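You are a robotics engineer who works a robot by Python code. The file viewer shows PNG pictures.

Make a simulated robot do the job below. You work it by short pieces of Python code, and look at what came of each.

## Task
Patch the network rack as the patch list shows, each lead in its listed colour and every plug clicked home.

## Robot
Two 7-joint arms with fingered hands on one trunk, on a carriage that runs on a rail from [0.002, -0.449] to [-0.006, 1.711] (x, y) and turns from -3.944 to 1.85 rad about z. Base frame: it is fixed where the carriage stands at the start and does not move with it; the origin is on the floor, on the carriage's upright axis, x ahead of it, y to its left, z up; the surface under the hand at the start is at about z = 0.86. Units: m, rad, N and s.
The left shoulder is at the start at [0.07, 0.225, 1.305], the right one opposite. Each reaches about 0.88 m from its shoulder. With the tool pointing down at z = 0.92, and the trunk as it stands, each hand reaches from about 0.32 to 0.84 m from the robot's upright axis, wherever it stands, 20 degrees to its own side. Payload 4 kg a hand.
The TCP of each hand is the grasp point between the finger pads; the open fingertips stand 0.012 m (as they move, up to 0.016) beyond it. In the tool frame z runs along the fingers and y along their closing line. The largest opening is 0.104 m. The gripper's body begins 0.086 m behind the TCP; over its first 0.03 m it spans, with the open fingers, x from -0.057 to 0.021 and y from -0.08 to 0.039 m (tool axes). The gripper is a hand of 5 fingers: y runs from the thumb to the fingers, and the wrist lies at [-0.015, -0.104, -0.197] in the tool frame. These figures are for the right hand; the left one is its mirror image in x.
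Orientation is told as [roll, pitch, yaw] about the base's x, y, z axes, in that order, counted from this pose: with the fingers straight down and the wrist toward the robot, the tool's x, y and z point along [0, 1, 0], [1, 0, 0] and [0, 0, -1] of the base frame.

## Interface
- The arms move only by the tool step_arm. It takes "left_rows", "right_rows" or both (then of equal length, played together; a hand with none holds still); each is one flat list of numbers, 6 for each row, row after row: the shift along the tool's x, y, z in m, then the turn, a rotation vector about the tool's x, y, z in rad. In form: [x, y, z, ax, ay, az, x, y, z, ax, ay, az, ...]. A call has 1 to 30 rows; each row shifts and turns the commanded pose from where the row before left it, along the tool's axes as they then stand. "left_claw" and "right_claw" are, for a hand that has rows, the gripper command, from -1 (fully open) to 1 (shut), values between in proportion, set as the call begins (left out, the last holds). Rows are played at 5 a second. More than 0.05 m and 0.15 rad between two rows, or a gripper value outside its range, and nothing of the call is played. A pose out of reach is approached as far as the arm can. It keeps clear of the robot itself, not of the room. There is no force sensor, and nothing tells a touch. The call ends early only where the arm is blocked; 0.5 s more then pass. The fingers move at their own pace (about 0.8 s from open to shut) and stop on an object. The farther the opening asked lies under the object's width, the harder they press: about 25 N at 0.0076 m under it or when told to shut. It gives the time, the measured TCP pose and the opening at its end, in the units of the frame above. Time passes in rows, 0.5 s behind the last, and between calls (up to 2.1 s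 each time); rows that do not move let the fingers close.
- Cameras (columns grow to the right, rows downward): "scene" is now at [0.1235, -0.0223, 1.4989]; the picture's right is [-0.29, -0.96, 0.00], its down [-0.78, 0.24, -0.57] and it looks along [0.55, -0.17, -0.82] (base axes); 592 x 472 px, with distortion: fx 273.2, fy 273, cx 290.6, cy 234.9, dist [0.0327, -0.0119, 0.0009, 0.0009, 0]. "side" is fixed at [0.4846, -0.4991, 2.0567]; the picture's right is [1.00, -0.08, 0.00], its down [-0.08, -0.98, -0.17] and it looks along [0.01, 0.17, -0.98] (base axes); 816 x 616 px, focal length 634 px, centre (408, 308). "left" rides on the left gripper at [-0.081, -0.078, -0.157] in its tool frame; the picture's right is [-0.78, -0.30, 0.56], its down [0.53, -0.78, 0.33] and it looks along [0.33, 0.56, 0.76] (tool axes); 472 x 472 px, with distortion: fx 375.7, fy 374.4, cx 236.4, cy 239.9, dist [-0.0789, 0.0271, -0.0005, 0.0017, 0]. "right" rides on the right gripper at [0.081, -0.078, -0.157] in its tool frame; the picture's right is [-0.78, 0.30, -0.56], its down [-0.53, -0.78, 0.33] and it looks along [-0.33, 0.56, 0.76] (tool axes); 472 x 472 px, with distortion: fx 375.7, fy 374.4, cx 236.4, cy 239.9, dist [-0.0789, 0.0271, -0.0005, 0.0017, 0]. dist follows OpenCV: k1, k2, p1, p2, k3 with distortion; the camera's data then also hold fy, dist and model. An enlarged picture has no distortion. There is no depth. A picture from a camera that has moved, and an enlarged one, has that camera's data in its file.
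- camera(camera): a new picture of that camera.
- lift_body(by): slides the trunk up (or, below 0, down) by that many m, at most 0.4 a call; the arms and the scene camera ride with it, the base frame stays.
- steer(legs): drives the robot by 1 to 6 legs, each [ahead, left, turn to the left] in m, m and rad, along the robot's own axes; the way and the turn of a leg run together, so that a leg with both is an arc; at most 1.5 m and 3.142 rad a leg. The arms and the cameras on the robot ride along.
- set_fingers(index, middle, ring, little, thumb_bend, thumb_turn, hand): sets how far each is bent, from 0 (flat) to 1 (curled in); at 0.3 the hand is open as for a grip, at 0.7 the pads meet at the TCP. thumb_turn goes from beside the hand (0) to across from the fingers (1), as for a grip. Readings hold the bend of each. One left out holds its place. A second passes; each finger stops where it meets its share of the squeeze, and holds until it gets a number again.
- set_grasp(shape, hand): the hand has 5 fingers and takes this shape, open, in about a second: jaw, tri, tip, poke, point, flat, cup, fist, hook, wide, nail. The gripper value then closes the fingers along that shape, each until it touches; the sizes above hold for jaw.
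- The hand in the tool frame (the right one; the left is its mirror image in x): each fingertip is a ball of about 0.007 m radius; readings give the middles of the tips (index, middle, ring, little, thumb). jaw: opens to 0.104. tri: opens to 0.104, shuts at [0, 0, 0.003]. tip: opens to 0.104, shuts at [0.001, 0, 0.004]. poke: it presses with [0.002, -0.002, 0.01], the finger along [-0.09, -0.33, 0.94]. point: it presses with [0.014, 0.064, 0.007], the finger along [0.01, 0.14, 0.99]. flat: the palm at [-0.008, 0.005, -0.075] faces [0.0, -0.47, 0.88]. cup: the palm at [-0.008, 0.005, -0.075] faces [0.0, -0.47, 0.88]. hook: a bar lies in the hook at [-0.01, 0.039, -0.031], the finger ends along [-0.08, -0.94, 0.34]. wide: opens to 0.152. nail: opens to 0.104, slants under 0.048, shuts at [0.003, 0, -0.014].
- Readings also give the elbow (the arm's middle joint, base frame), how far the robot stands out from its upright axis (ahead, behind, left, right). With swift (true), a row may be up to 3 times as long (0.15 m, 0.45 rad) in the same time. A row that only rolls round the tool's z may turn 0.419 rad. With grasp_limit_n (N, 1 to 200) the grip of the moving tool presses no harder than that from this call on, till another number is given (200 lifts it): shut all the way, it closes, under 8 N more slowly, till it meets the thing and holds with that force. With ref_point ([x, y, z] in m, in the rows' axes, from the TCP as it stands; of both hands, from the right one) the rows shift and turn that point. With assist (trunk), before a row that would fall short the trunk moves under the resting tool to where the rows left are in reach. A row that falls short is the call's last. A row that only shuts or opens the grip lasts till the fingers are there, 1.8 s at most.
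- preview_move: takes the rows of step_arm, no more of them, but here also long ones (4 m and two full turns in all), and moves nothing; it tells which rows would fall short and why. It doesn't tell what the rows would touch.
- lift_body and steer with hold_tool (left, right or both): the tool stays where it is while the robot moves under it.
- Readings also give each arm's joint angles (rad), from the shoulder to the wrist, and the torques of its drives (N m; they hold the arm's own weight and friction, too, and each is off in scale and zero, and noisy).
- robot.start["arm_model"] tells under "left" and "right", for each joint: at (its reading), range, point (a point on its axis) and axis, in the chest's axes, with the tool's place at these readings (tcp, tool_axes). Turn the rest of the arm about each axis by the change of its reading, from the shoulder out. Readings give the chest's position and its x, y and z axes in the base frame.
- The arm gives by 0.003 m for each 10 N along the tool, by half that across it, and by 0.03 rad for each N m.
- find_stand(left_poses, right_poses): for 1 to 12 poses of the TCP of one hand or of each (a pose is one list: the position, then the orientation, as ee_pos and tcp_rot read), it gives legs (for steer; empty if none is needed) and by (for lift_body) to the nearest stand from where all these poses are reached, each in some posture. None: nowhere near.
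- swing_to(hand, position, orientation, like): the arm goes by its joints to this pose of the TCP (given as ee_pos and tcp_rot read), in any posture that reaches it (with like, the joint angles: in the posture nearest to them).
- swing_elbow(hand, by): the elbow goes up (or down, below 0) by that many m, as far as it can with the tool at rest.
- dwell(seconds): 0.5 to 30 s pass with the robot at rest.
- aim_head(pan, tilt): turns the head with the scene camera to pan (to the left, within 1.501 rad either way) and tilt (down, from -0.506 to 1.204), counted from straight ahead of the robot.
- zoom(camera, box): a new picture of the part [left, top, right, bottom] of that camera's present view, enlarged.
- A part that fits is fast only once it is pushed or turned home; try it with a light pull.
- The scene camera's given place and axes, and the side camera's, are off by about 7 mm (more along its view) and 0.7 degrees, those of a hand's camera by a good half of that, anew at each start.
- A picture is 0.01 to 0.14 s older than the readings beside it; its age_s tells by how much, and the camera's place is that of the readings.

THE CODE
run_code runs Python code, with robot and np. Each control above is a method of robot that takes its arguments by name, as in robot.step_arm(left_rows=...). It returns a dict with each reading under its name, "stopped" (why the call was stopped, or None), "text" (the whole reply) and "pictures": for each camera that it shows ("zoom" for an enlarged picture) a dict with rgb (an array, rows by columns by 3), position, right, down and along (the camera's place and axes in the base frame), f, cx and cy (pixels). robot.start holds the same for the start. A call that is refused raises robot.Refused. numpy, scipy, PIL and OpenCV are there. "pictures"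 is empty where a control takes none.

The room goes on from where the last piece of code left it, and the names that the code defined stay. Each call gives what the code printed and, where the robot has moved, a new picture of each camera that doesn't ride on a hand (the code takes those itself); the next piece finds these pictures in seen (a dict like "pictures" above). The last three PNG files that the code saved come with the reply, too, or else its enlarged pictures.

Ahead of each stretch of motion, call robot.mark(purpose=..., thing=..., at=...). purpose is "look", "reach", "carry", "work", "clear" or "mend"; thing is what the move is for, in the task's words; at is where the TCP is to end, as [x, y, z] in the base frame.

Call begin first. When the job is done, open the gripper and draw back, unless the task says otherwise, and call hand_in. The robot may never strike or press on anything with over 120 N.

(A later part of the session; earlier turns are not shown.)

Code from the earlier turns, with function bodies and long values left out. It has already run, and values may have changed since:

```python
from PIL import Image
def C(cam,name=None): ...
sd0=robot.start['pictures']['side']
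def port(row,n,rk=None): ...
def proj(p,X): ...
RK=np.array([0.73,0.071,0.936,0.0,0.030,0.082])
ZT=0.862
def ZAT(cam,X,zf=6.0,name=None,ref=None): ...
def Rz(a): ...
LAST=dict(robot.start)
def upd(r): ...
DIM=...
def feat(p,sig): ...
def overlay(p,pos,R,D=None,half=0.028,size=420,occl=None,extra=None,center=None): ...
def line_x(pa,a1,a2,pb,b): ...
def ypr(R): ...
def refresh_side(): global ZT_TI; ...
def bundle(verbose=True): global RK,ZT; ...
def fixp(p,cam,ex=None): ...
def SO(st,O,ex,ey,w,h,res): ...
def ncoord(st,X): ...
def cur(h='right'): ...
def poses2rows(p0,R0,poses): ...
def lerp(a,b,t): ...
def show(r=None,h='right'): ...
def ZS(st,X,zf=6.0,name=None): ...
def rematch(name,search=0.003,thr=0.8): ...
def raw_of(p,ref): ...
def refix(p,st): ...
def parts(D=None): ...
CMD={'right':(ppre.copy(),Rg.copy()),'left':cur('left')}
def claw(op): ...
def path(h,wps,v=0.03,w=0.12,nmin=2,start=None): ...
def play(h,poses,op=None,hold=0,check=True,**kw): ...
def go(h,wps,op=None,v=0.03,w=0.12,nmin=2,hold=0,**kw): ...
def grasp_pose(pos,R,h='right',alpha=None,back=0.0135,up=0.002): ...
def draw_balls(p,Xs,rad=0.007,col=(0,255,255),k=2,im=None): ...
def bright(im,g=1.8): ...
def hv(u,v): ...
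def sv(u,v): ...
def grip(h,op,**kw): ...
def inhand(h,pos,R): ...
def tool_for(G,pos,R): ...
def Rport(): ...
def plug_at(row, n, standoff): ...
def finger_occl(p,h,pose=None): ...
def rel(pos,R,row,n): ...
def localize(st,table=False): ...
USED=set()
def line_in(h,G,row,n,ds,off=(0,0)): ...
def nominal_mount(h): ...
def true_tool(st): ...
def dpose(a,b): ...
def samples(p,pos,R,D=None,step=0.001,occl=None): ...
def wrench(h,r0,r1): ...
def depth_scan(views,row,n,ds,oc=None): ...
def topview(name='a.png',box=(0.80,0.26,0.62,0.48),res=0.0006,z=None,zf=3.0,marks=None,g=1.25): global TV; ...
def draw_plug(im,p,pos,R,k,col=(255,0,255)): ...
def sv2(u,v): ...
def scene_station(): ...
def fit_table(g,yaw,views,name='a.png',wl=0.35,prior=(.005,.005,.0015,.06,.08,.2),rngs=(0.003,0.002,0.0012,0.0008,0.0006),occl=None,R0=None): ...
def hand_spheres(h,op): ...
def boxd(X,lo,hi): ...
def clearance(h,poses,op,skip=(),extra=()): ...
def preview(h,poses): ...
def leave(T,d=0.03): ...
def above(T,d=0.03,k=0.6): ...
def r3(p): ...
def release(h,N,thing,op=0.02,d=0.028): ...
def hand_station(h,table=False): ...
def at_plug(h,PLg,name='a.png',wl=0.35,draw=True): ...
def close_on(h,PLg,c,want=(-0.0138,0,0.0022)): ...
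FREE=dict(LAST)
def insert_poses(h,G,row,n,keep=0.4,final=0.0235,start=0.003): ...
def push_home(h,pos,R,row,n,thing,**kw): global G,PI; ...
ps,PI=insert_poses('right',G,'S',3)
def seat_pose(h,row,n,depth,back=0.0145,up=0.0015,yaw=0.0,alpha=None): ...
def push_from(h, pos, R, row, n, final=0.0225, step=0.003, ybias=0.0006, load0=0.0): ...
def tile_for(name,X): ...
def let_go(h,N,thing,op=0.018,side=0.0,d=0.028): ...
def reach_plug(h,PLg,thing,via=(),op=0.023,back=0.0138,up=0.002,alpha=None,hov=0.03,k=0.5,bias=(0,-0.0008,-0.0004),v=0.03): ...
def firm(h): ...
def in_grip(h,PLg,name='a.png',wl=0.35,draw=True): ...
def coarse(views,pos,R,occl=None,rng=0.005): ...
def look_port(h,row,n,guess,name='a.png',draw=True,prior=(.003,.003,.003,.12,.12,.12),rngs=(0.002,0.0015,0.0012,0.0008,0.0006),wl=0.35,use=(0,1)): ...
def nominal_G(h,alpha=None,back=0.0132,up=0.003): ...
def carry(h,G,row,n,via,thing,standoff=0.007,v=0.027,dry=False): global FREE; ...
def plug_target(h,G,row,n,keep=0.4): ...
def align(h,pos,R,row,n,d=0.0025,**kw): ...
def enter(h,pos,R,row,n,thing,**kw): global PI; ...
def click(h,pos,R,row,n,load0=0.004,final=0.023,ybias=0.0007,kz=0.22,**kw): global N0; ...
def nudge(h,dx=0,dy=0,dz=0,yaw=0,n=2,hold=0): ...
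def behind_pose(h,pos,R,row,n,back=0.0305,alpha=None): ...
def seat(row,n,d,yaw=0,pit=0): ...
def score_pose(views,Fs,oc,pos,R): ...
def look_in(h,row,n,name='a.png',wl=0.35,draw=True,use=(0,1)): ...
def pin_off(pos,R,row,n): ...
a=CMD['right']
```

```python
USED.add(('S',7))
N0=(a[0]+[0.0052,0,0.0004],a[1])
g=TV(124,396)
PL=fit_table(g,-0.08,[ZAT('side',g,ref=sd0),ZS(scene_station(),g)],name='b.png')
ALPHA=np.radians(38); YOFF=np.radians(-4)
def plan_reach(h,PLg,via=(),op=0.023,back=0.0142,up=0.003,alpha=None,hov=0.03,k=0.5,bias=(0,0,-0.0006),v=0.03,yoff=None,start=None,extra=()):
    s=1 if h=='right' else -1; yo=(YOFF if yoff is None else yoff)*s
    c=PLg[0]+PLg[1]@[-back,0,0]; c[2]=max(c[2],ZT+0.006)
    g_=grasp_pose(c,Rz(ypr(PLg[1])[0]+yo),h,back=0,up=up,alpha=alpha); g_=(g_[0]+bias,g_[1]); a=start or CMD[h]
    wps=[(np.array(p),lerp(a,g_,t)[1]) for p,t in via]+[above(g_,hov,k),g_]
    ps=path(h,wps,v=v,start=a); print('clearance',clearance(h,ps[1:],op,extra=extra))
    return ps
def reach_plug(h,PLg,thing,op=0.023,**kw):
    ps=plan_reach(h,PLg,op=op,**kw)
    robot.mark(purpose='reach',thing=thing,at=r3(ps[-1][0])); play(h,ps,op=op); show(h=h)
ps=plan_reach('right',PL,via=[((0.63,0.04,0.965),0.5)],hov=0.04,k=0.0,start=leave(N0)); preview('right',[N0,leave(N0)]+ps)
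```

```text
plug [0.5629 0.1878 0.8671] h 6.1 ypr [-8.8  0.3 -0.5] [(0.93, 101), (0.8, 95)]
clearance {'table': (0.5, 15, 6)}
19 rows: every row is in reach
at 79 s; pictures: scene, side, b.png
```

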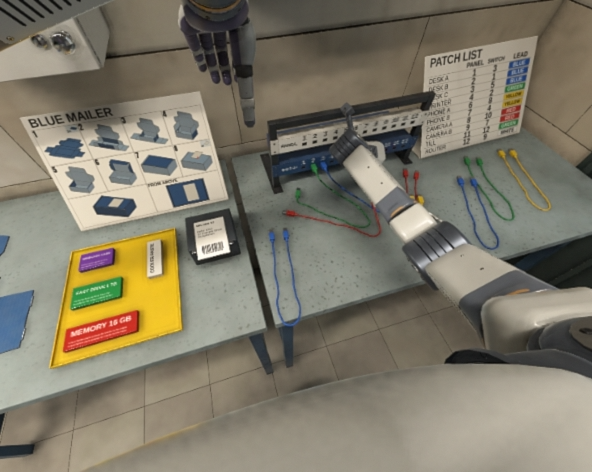

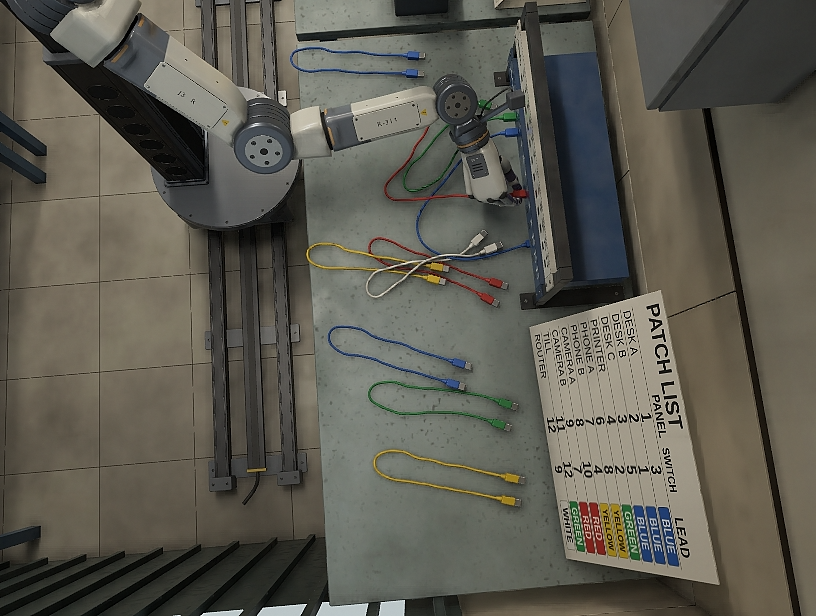

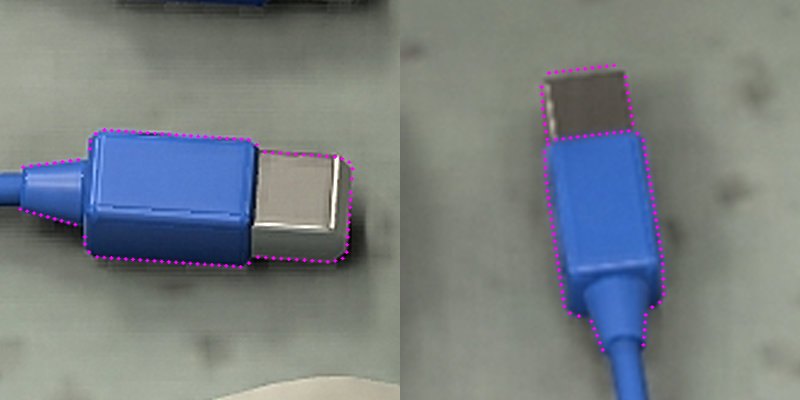

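```python
let_go('right',N0,'red plug in switch port 7',op=0.023)
reach_plug('right',PL,'plug of the blue lead',via=[((0.63,0.04,0.965),0.5)],hov=0.04,k=0.0)
pos,R,stg=at_plug('right',PL)
def good(c): return abs(c[0]+0.0142)<0.003 and abs(c[1])<0.003 and 0.0015<c[2]<0.0042
if good(stg['c']): firm('right')
_=topview('b.png')
```

```text
right 2 rows; read-cmd mm [ 1.1 -1.6 -0.9] mrad [0.4 3.8 4. ] gap 0.0069 t 79.7
right 4 rows; read-cmd mm [-0.5 -1.8 -0.4] mrad [-0.6  3.9  3. ] gap 0.022 t 80.9
clearance {'table': (0.5, 15, 6)}
right 17 rows; read-cmd mm [ 0.3 -1.3  1.4] mrad [0.  0.2 3.5] gap 0.0219 t 84.7
t 84.7 pos [0.5468, 0.1867, 0.8727] rot [0.663, 0.0, -1.791] gap 0.0219 q [0.363, 0.028, -0.757, 1.468, -0.632, -1.887, 2.553] elbow [0.2063, 0.1018, 0.9902] chest [-0.0006, 0.3247, 1.3052]
  tips [0.0002, 0.0192, 0.0041] [-0.0001, -0.0202, 0.0032] bend [0.6, 0.93, 0.95, 0.96, 0.61, 1.0] tau [10.79, -3.59, 1.11, 6.58, -1.04, 0.02, 0.0]
ports 0 None | pinch centre in plug frame mm [-12.6  -1.2   3.9] yaw diff 0.4 moved [-2.4  0.5 -0.6] [(0.84, 115)] hand [-0.93 -0.88  0.98] [-1.5  1.8  2. ]
right 1 rows; read-cmd mm [ 0.7 -0.7  2.3] mrad [ 2.  -0.2  3.5] gap 0.0076 t 86.1
t 86.1 pos [0.5472, 0.1873, 0.8736] rot [0.663, 0.002, -1.791] gap 0.0076 q [0.363, 0.03, -0.756, 1.468, -0.63, -1.885, 2.552] elbow [0.2063, 0.1018, 0.9902] chest [-0.0006, 0.3245, 1.3052]
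  tips [0.0015, 0.0091, 0.0041] [-0.0013, -0.0125, 0.0011] bend [0.68, 0.96, 0.98, 0.99, 0.65, 1.0] tau [11.37, -3.66, 0.77, 6.57, -1.07, -0.04, -0.03]
at 86 s; pictures: scene, side, a.png, b.png
```

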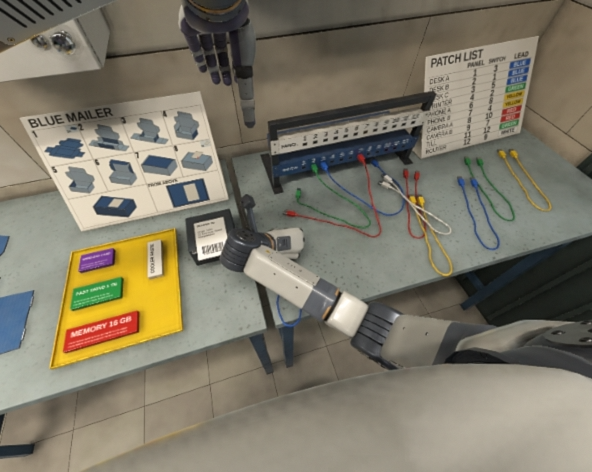

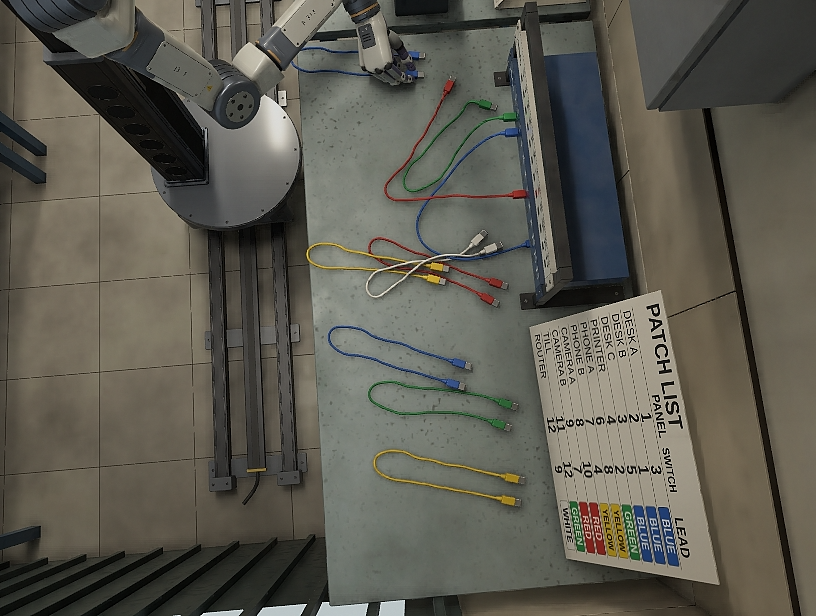

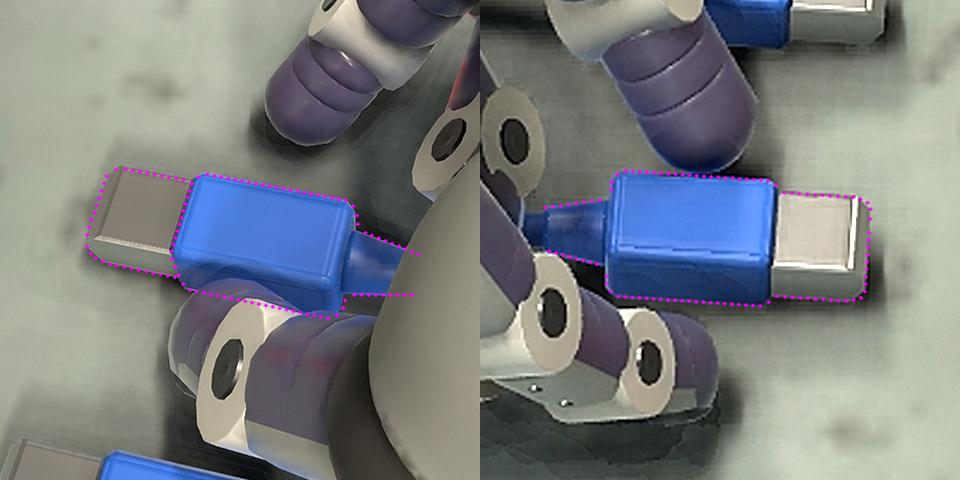

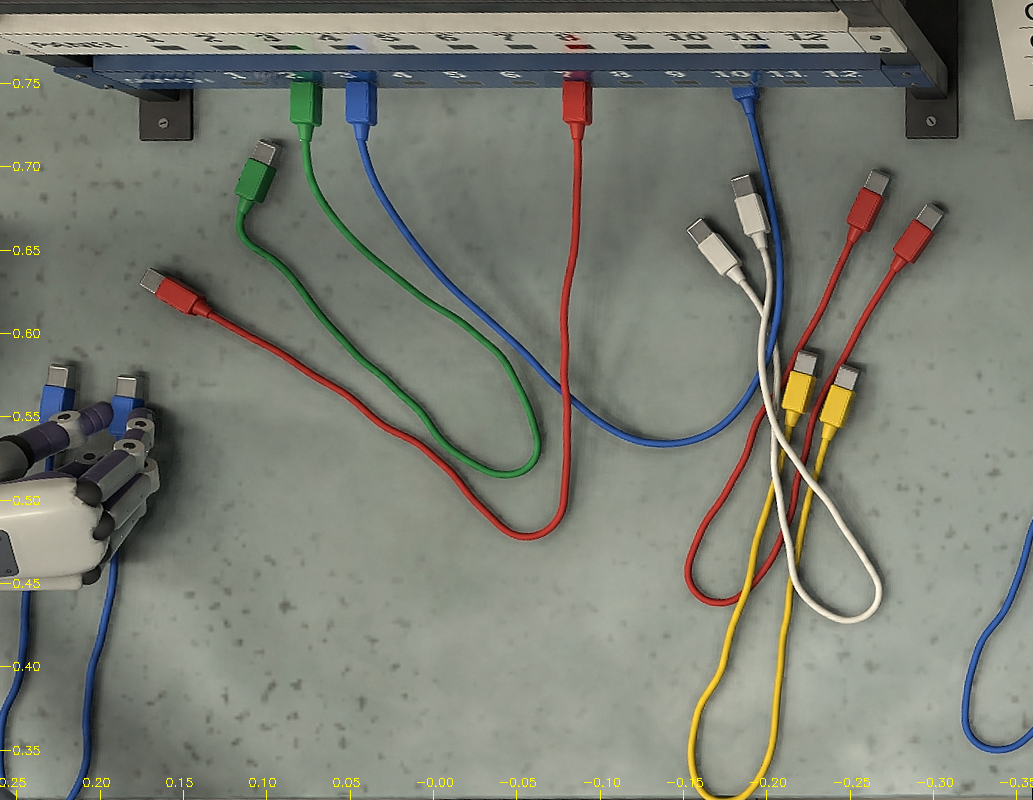

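```python
def nominal_G(h,alpha=None,back=0.0138,up=0.003):
    s=1 if h=='right' else -1
    T=grasp_pose(np.array([0,s*0.002,0]),np.eye(3),h,alpha=alpha,back=back,up=up); return (T[1].T@(-T[0]),T[1].T)
def carry(h,G,row,n,via,thing,standoff=0.006,v=0.027,dry=False):
    global FREE
    T=tool_for(G,*plug_at(row,n,standoff)); T=(T[0]-[0,0.0,0.0012],T[1]); a=CMD[h]
    wps=[(np.array(p),lerp(a,T,t)[1]) for p,t in via]+[T]
    ps=path(h,wps,v=v); print('clearance',clearance(h,ps[1:],0.008))
    if dry: preview(h,ps); return
    robot.mark(purpose='carry',thing=thing,at=r3(T[0])); play(h,ps); show(h=h); FREE=dict(LAST)
G=nominal_G('right')
carry('right',G,'S',1,[((0.549,0.183,0.90),0.05),((0.61,0.11,0.945),0.7),((0.68,0.082,0.943),1)],'plug of the blue lead to switch port 1')
pos,R,stp=look_port('right','S',1,plug_at('S',1,0.006))
```

```text
clearance {'S2b': (2.2, 10, 1), 'S2': (7.3, 10, 1)}
right 12 rows; read-cmd mm [-0.5 -0.3  0.7] mrad [1.  1.2 0.2] gap 0.0074 t 89.2
t 89.2 pos [0.7023, 0.078, 0.9342] rot [0.662, 0.001, -1.568] gap 0.0074 q [0.648, 0.208, -0.604, 1.272, -0.361, -1.522, 2.238] elbow [0.2833, 0.0409, 1.0494] chest [-0.0007, 0.3246, 1.3051]
  tips [0.0015, 0.0091, 0.0041] [0.0023, -0.0129, 0.0024] bend [0.68, 1.0, 1.0, 1.0, 0.65, 1.0] tau [16.53, 0.32, 2.34, 6.91, -0.98, 0.26, -0.08]
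S1: ports 14 rms 0.35 | tip mm, ypr deg [-6.45  0.1   0.38] [-1.2 -1.9  3.4] [(0.93, 71), (0.81, 69)] hand [-0.23 -0.08  0.39] [0.2 2.6 0. ] pinch [-13.5   1.4   2.6]
at 89 s; pictures: scene, side, a.png
```

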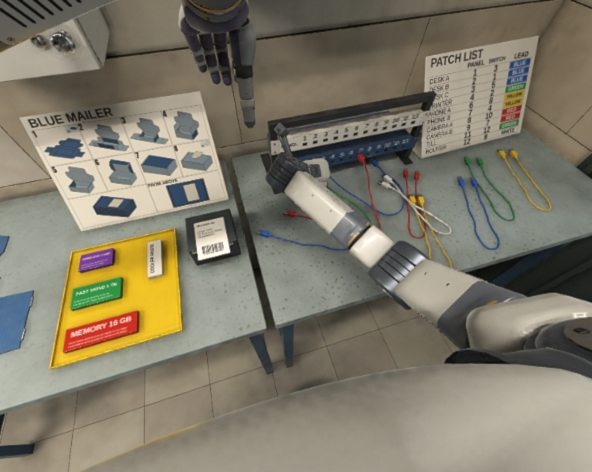

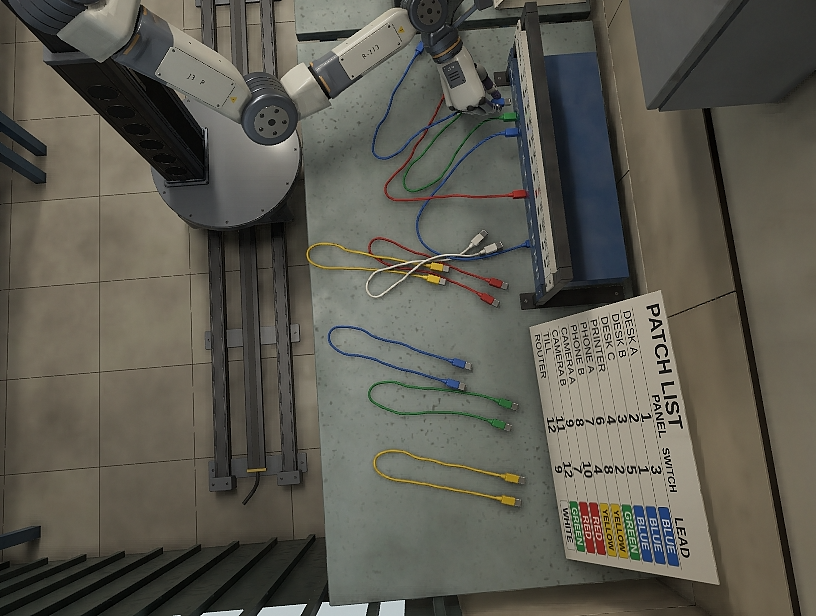

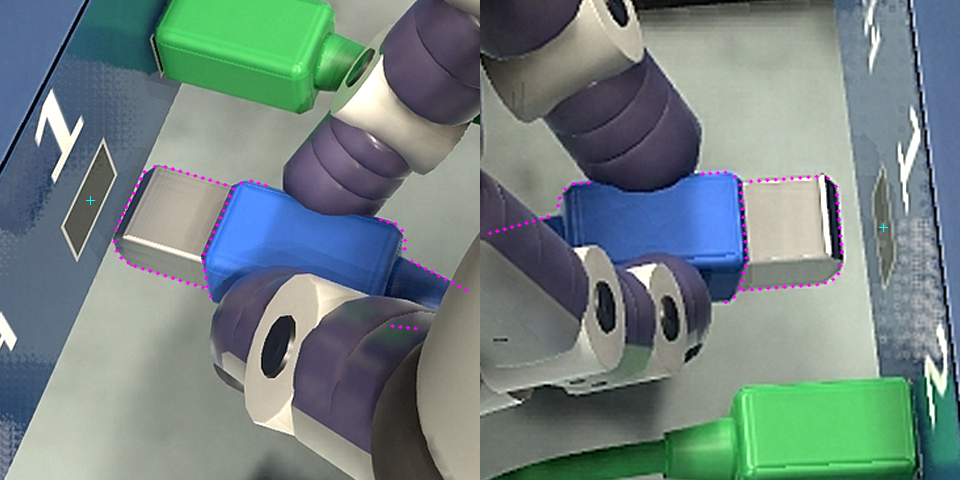

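```python
def enter(h,pos,R,row,n,thing,**kw):
    global PI
    G=inhand(h,pos,R); PI,Rp=plug_target(h,G,row,n); s=1 if h=='right' else -1
    print('clearance',clearance(h,[PI(0.002),PI(-0.006),PI(-0.0129)],0.008))
    robot.mark(purpose='work',thing=thing,at=r3(PI(-0.0129)[0]))
    d0=-rel(pos,R,row,n)[0][0]*1e-3
    ps=([PI(min(d0,0.0035))] if d0>0.004 else [])+[PI(0.001),PI(-0.002),PI(-0.005,-0.0005,s*0.0002),PI(-0.008,-0.0012,s*0.0005),PI(-0.010,-0.0015,s*0.0007)]
    play(h,ps,check=False)
    return look_in(h,row,n,**kw)
def click(h,pos,R,row,n,load0=0.004,final=0.0225,ypk=0.0028,**kw):
    global N0
    Q=Rport(); pin=pin_off(pos,R,row,n); d0=(Q.T@(pos-port(row,n)))[0]+DIM['Ln']
    pin[1:]=np.clip(pin[1:]*1.3,-0.003,0.003)
    a=CMD[h]; s=1 if h=='right' else -1; tot=final-d0-load0; m=int(np.ceil(tot/0.0027))
    yf=lambda ov: np.interp(ov,[0,0.004,0.010],[0,0.0006,ypk]); zf=lambda ov: np.interp(ov,[0,0.004,0.010],[0,-0.0014,-0.0024])
    def at(adv):
        ov=load0+max(adv-max(0.0088-d0,0)*min(1,adv/0.005)*0.7,0)
        return (a[0]+Q@[adv,-pin[1]+s*(yf(ov)-yf(load0)),-pin[2]+zf(ov)-zf(load0)],a[1])
    ps=([at(0.0003)] if np.abs(pin[1:]).max()>0.001 else [])+[at(tot*(i+1)/m) for i in range(m)]
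    N0=(a[0]+Q@[DIM['Ln']-d0-load0+0.001,-pin[1]-s*yf(load0),-pin[2]-zf(load0)],a[1])
    play(h,ps,check=False)
    return look_in(h,row,n,**kw)
def straight(pos,R,row,n,st):
    y,p_,r_=np.degrees(ypr(Rport().T@R)); return 0.004<st['depth']<0.0095 and abs(y)<3.0 and abs(p_)<3.5
pos,R,sti=enter('right',pos,R,'S',1,'push the blue plug into switch port 1',name='a.png')
if straight(pos,R,'S',1,sti): pos,R,sti=click('right',pos,R,'S',1,ypk=0.0023,name='b.png')
```

```text
clearance {'S2': (-1.1, 2, 1), 'S2b': (1.6, 0, 1), 'switch': (4.8, 2, 6)}
right 6 rows; read-cmd mm [-2.4 -2.   0.9] mrad [ 0.9  2.  -3.7] gap 0.0074 t 90.9
S1 in: tip,ypr [7.02 0.2  0.3 ] [ 1.8 -2.9 -0.4] [(0.85, 52), (0.76, 37)] ports 9 hand [-2.22 -1.05  1.22] force [ 8.4  1.7 -2.1] index u,w [-10.8   2.5] thumb u,w [-12.6   3. ]
right 6 rows; read-cmd mm [-6.1 -4.   2.7] mrad [-1.2  7.  -9.9] gap 0.0072 t 92.4
S1 in: tip,ypr [12.81  0.28 -0.07] [ 2.   0.1 -0.1] [(0.79, 43), (0.65, 26)] ports 9 hand [-6.75 -2.92  2.03] force [16.9  3.1 -2.9] index u,w [-10.2   2.7] thumb u,w [-12.2   2.2]
at 92 s; pictures: scene, side, a.png, b.png
```

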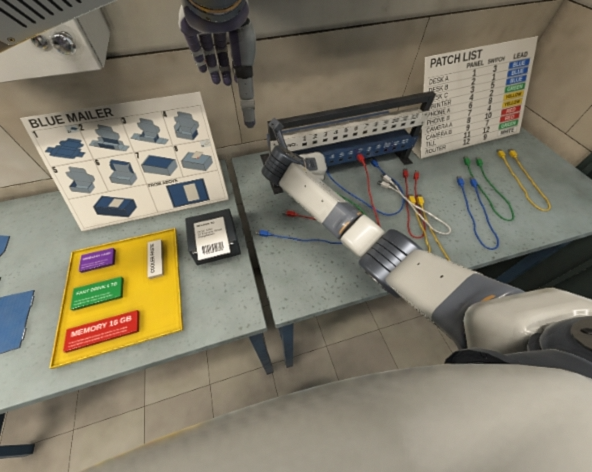

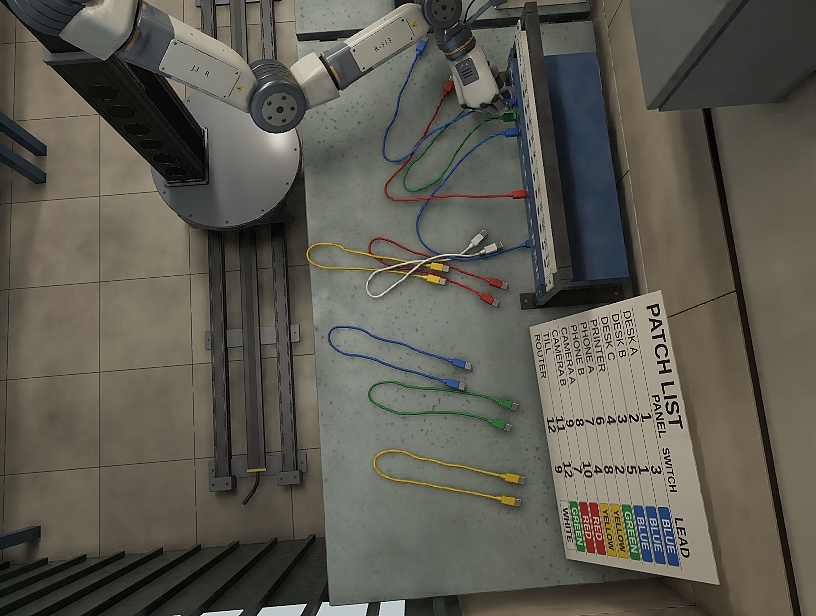

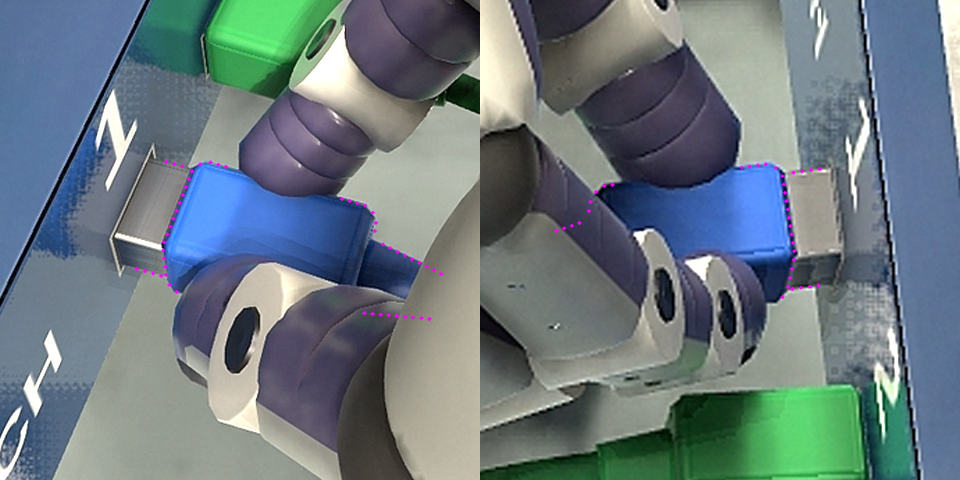

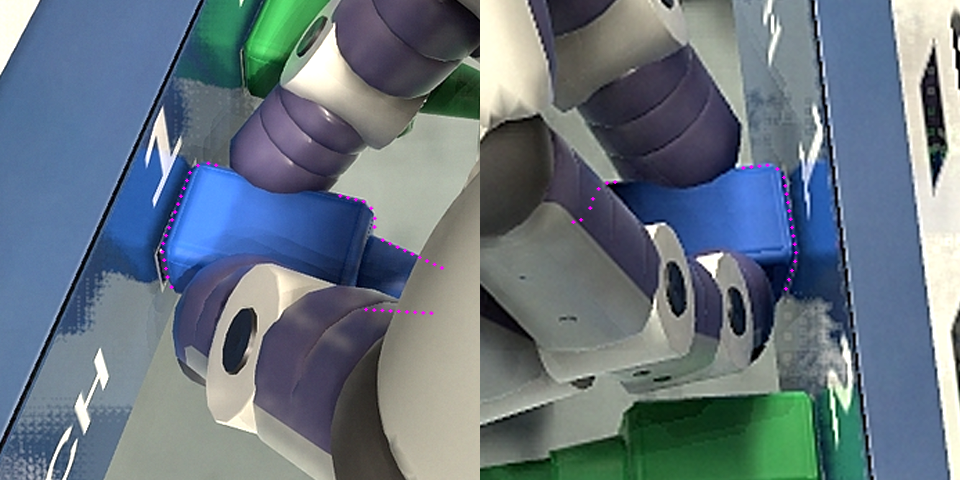

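```python
USED.add(('S',1))
scs=scene_station()
g=np.array([0.757,-0.186,ZT+0.006])
sth=hand_station('right')
vw=[ZAT('side',g,ref=sd0),ZS(scs,g)]
PL=fit_table(coarse(vw,g,Rz(0.17)),0.17,vw,name='a.png')
_=topview('b.png',box=(0.72,-0.12,0.21,0.31),res=0.0003,zf=6)
Image.fromarray(bright(ZS(scs,[0.6,-0.2,0.87],6)['rgb'],1.2)).save('c.png')
```

```text
plug [ 0.7568 -0.1848  0.8661] h 5.0 ypr [6.9 7.2 2.6] [(0.39, 109), (0.25, 96)]
at 92 s; pictures: a.png, b.png, c.png
```

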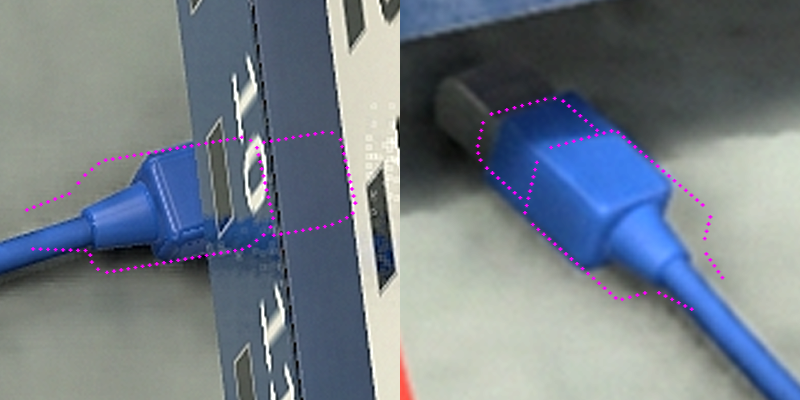

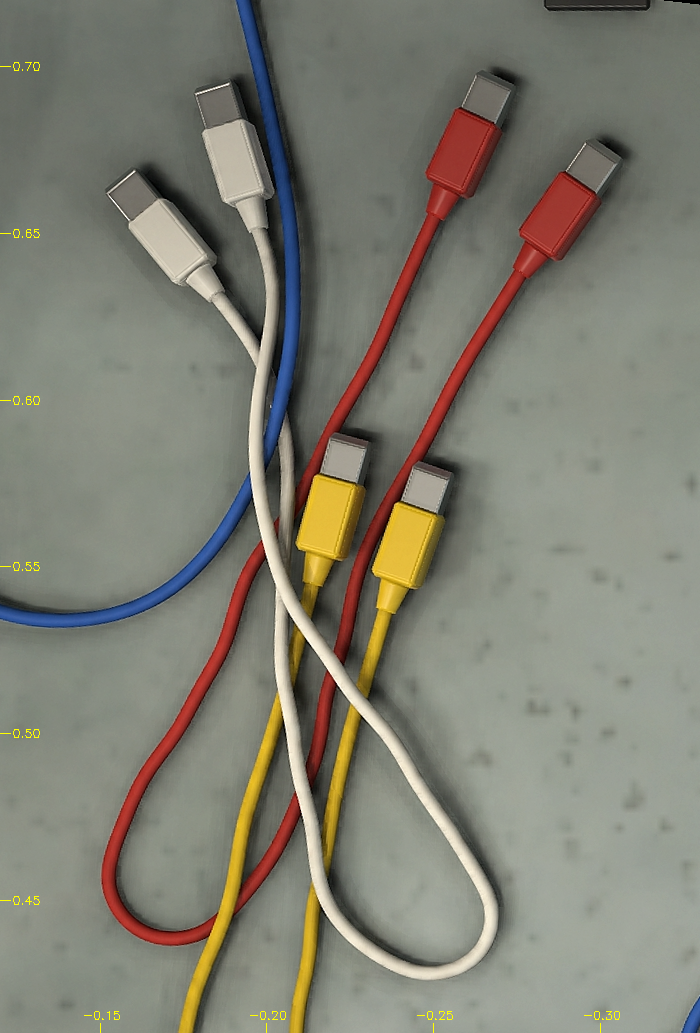

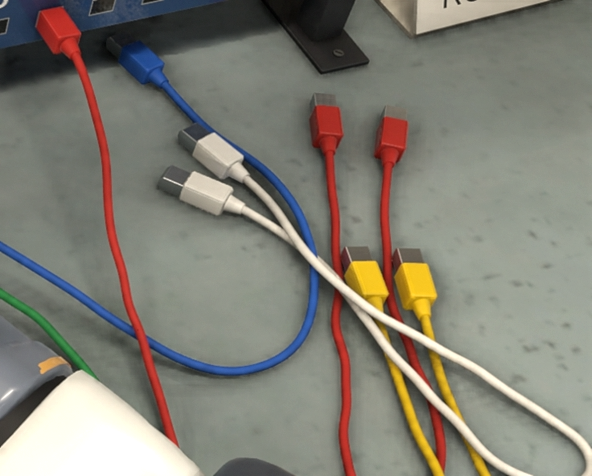

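```python
g=np.array([0.7668,-0.1835,ZT+0.006]); sd_=ZAT('side',g+[-0.02,0,0],ref=sd0); sn_=ZS(scs,g+[-0.01,0,0])
edge=proj(sd_,[[RK[0],-0.15,0.9145],[RK[0],-0.22,0.9145]]); e_=edge[1]-edge[0]; n_=np.array([e_[1],-e_[0]]); n_*=np.sign(n_[0])/np.linalg.norm(n_)
oc=[lambda q:(q-edge[0])@n_>-3,None]
PL=fit_table(g,0.17,[sd_,sn_],name='a.png',occl=oc,prior=(.005,.005,.0005,.02,.03,.2))
W1=(TV(219,119),Rz(0.2)); W2=(TV(147,211),Rz(0.65))
print(W1[0],W2[0])
for al_,yo in((42,-6),(44,-6),(42,-2)):
    ps=plan_reach('right',PL,via=[((0.685,0.0,0.975),0.4),((0.685,-0.15,0.96),0.95)],alpha=np.radians(al_),yoff=np.radians(yo),back=0.0155,hov=0.028,k=1.25,start=leave(N0),extra=[W1,W2])
preview('right',[N0,leave(N0)]+ps)
```

```text
plug [ 0.7651 -0.1821  0.8672] h 6.1 ypr [11.7  0.2 -0. ] [(0.97, 29), (0.68, 104)]
[ 0.6843 -0.1857  0.8671] [ 0.6567 -0.1641  0.8671]
clearance {'table': (0.6, 14, 6), 'plug0': (0.8, 14, 16), 'switch': (5.2, 14, 3)}
clearance {'plug0': (-1.6, 14, 16), 'table': (0.6, 14, 6), 'switch': (6.3, 14, 3)}
clearance {'table': (0.6, 14, 6), 'plug0': (1.5, 14, 16), 'switch': (4.5, 14, 3)}
18 rows: every row is in reach
at 92 s; pictures: scene, side, a.png
```

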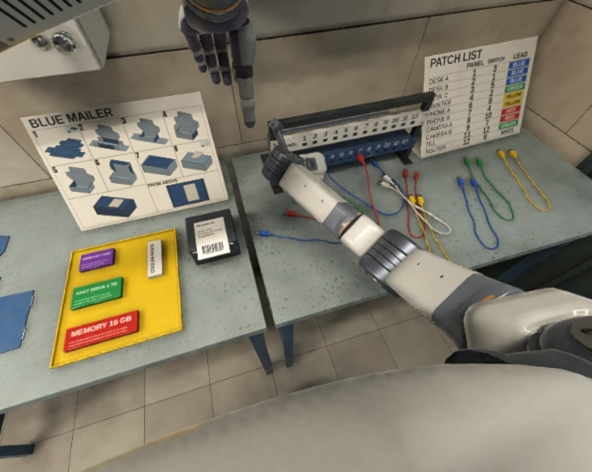

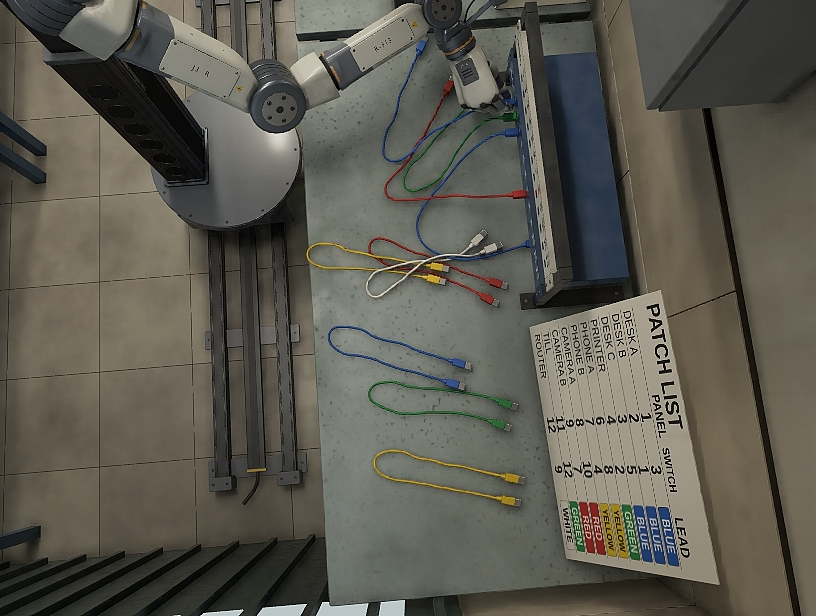

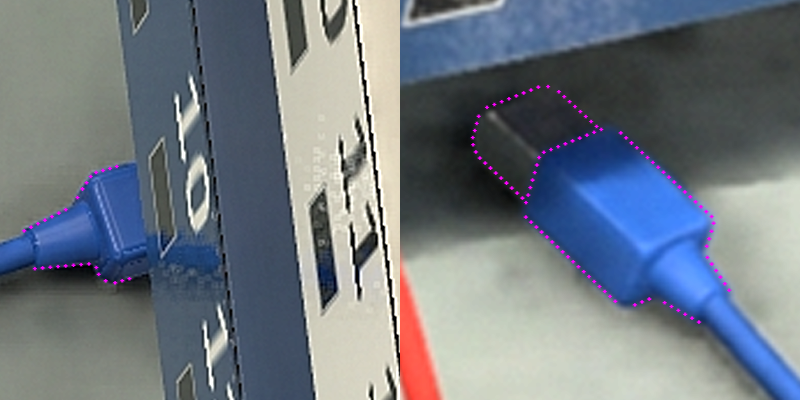

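```python
let_go('right',N0,'blue plug in switch port 1',op=0.018,side=0.0012)
AL=np.radians(41)
reach_plug('right',PL,'free plug of the blue lead from switch port 3',via=[((0.685,0.0,0.975),0.4),((0.685,-0.15,0.96),0.95)],alpha=AL,yoff=np.radians(-2),back=0.0155,hov=0.028,k=1.25,bias=(0.0005,0,-0.0006),extra=[W1,W2])
pos,R,stg=at_plug('right',PL)
```

```text
right 2 rows; read-cmd mm [ 0.6 -1.4  0.1] mrad [ 1.9  3.  -3.7] gap 0.0071 t 93.3
right 4 rows; read-cmd mm [-0.2 -1.7  0.3] mrad [ 2.9  3.1 -0.7] gap 0.0198 t 94.5
clearance {'table': (0.6, 14, 6), 'plug0': (2.6, 14, 16), 'switch': (3.5, 14, 4)}
right 16 rows; read-cmd mm [ 1.2 -0.3  2.1] mrad [-0.1  0.6 -0.1] gap 0.0213 t 98.3
t 98.3 pos [0.7501, -0.1882, 0.8734] rot [0.715, 0.0, -1.401] gap 0.0213 q [0.749, 0.483, -0.419, 0.67, -0.093, -0.651, 1.937] elbow [0.2875, -0.0531, 1.0922] chest [-0.0015, 0.3252, 1.3038]
  tips [-0.0005, 0.0195, 0.0041] [0.0012, -0.0188, 0.0033] bend [0.6, 0.93, 0.95, 0.96, 0.62, 1.0] tau [15.92, 6.01, 1.88, 5.95, -0.75, 0.47, -0.05]
ports 2 0.29 | pinch centre in plug frame mm [-13.5   0.8   3.5] yaw diff 1.8 moved [-0.5  0.7 -0. ] [(0.62, 103)] hand [0.89 1.44 0.97] [ 3.4 -0.2 -0.4]
at 98 s; pictures: scene, side, a.png
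```

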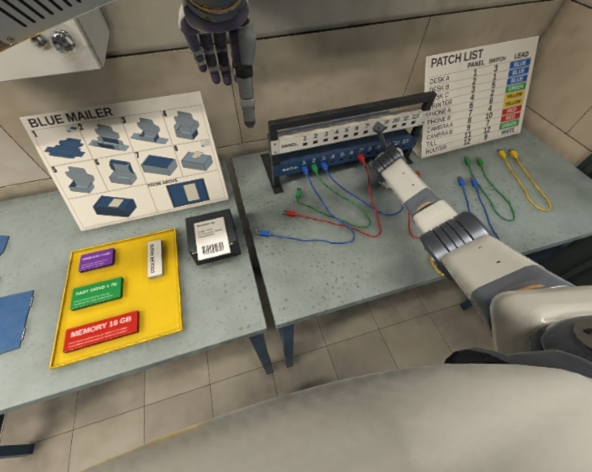

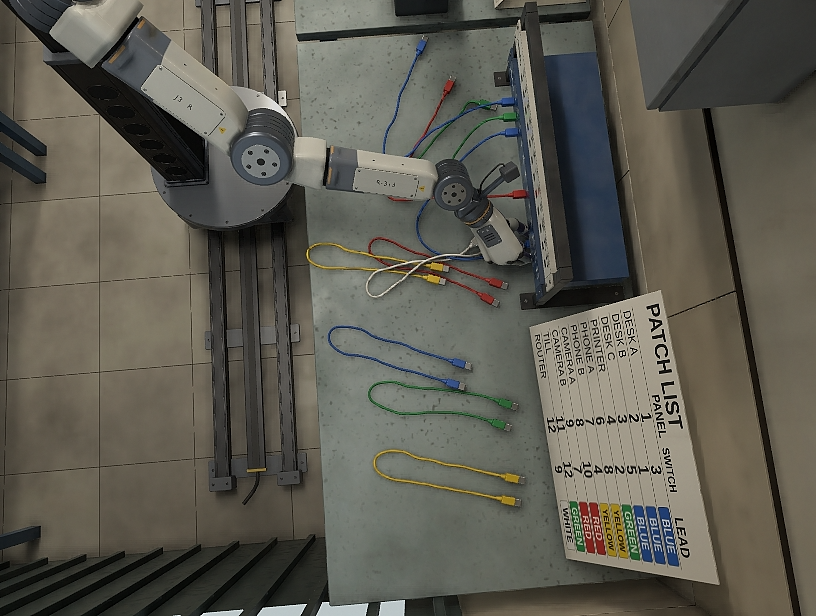

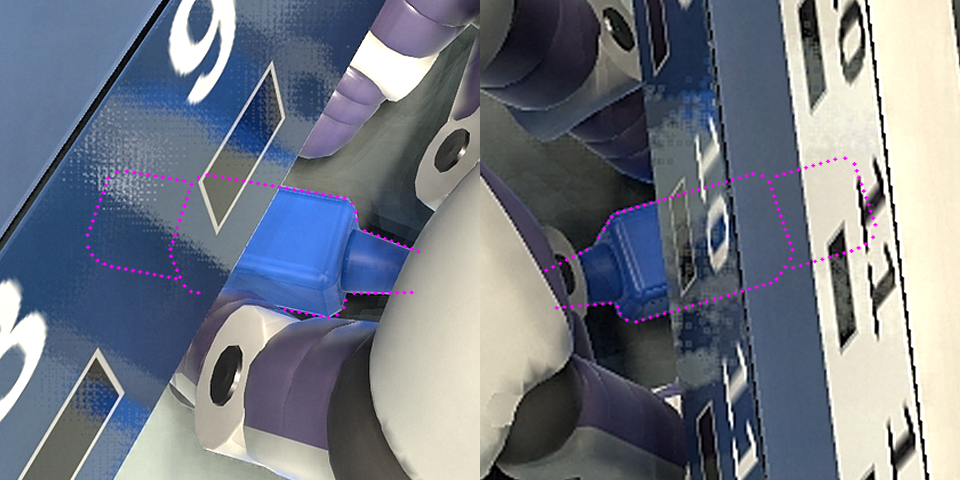

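```python
firm('right')
G=nominal_G('right',alpha=AL); T=tool_for(G,*plug_at('P',1,0.006)); a=CMD['right']
wps=[(np.array(p),lerp(a,T,t)[1]) for p,t in (((0.728,-0.191,0.884),0),((0.695,-0.19,0.915),0.2),((0.67,-0.16,0.99),0.6),((0.665,-0.06,1.025),1))]
ps=path('right',wps,v=0.022); print(clearance('right',ps,0.008))
robot.mark(purpose='carry',thing='blue plug to panel port 1',at=r3(T[0]))
if LAST['right_finger_gap']<0.012 and LAST['right_finger_gap']>0.005: play('right',ps); show()
_=topview('a.png'); Image.fromarray(bright(C('right')['rgb'],1.3)).save('b.png')
```

```text
right 1 rows; read-cmd mm [ 0.8 -0.1  2.6] mrad [ 2.  -0.1 -3.1] gap 0.002 t 99.0
t 99.0 pos [0.7497, -0.188, 0.8739] rot [0.716, 0.002, -1.404] gap 0.002 q [0.747, 0.483, -0.417, 0.672, -0.094, -0.653, 1.939] elbow [0.2875, -0.0531, 1.0922] chest [-0.0018, 0.3253, 1.3051]
  tips [0.0011, 0.0125, 0.0048] [0.0014, -0.0127, 0.004] bend [0.64, 0.93, 0.95, 0.96, 0.68, 1.0] tau [15.42, 5.55, 1.37, 5.14, -0.71, 0.54, -0.11]
{'switch': (3.9, 0, 3), 'table': (4.9, 0, 6)}
at 99 s; pictures: scene, side, a.png, b.png
```

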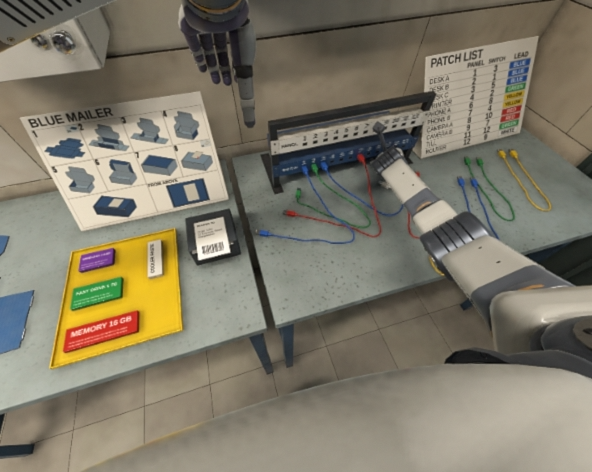

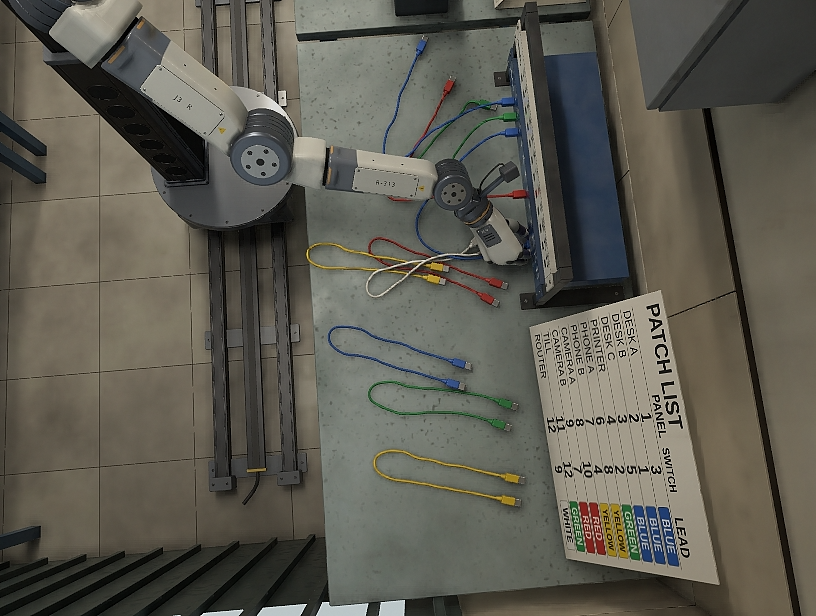

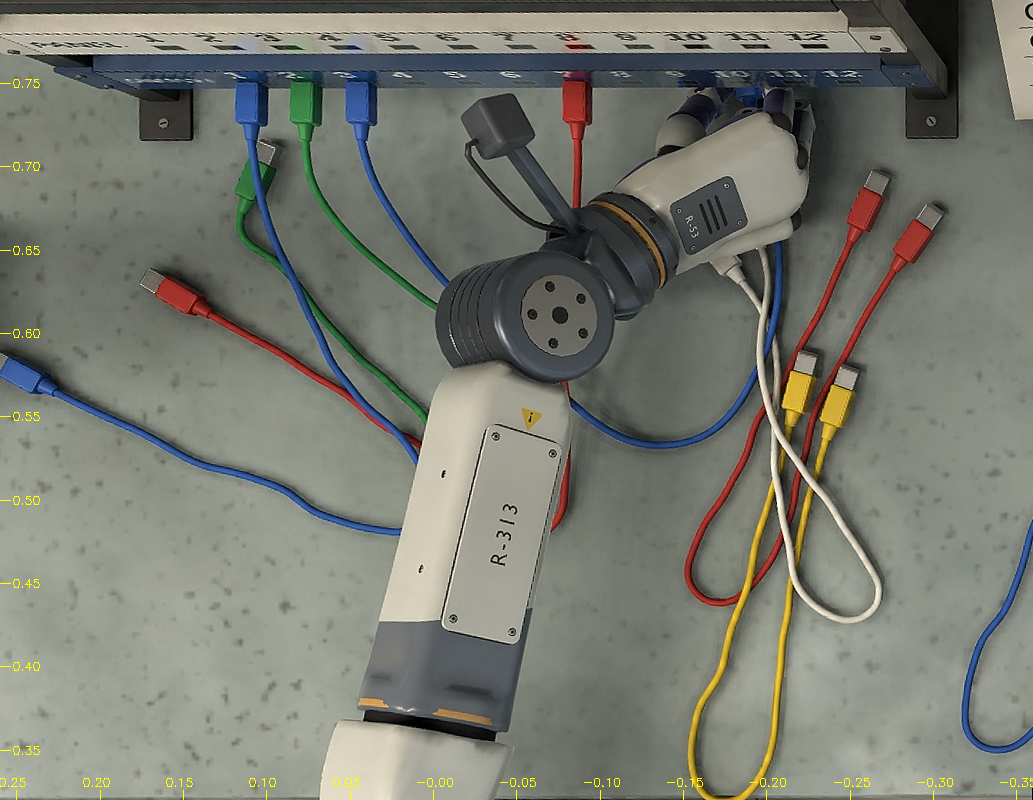

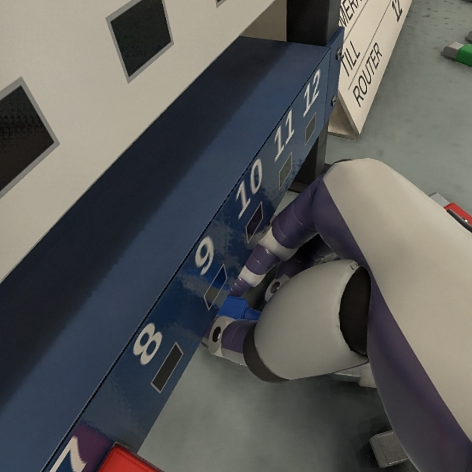

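```python
upd(robot.dwell(seconds=0.5)); show()
st=hand_station('right'); c=PL[0]+PL[1]@[-0.014,0,0]
Image.fromarray(np.hstack([overlay(p,*PL,size=520,half=0.028,center=c,occl=lambda q:True) for p in(ZS(st,c,4),ZAT('side',c,ref=sd0))])).save('a.png')
```

```text
t 99.5 pos [0.7499, -0.188, 0.8729] rot [0.716, 0.002, -1.403] gap 0.0085 q [0.749, 0.482, -0.419, 0.67, -0.094, -0.651, 1.941] elbow [0.2875, -0.0531, 1.0922] chest [-0.0014, 0.3251, 1.3051]
  tips [0.0018, 0.0111, 0.0043] [0.0013, -0.013, 0.0027] bend [0.66, 0.96, 0.98, 0.99, 0.67, 1.0] tau [16.25, 5.74, 1.72, 5.17, -0.75, 0.45, -0.05]
at 100 s; pictures: scene, side, a.png
```

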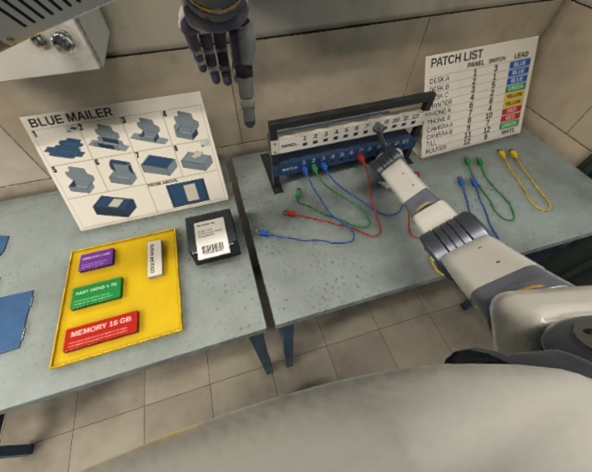

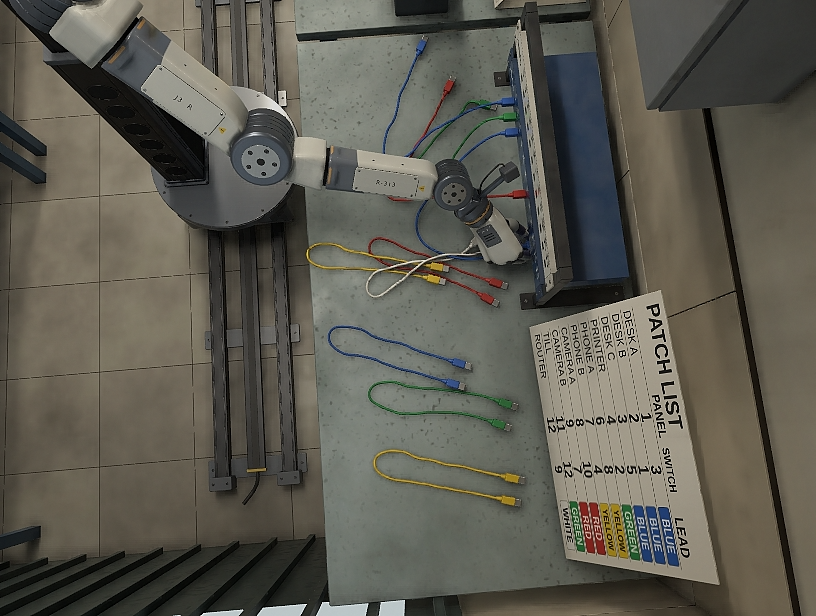

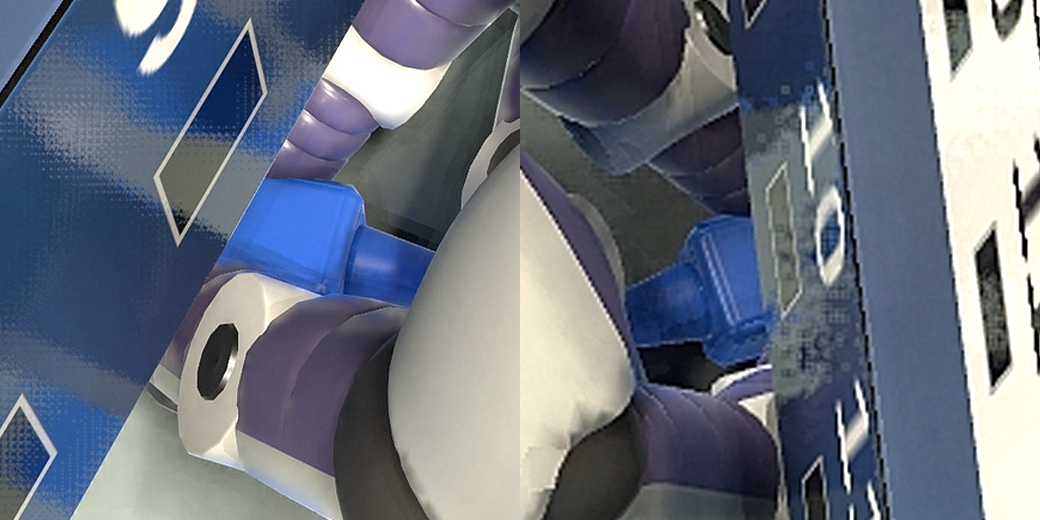

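```python
def firm(h):
    t0=LAST['clock']; grip(h,0.0)
    if LAST['clock']-t0<1.15 or not 0.005<LAST[h+'_finger_gap']<0.0118: upd(robot.dwell(seconds=0.5))
    show(h=h)
    t=LAST[h+'_fingertips']; sep=t[0][1]-t[4][1]
    return 0.018<sep<0.0265
play('right',ps); show()
_=topview('a.png'); Image.fromarray(bright(C('right')['rgb'],1.3)).save('b.png')
```

```text
right 16 rows; read-cmd mm [1.  0.6 0.5] mrad [ 0.  -1.4  4.2] gap 0.0084 t 103.5
t 103.5 pos [0.666, -0.0594, 1.0255] rot [0.717, 0.0, -1.564] gap 0.0084 q [0.564, 0.543, -0.426, 1.635, -0.147, -1.56, 2.072] elbow [0.242, -0.0706, 1.0649] chest [-0.0004, 0.3249, 1.305]
  tips [0.0011, 0.0112, 0.004] [0.0031, -0.0125, 0.0037] bend [0.66, 1.0, 1.0, 1.0, 0.66, 1.0] tau [14.38, 5.11, 3.49, 5.33, -1.01, 0.36, -0.04]
at 103 s; pictures: scene, side, a.png, b.png
```

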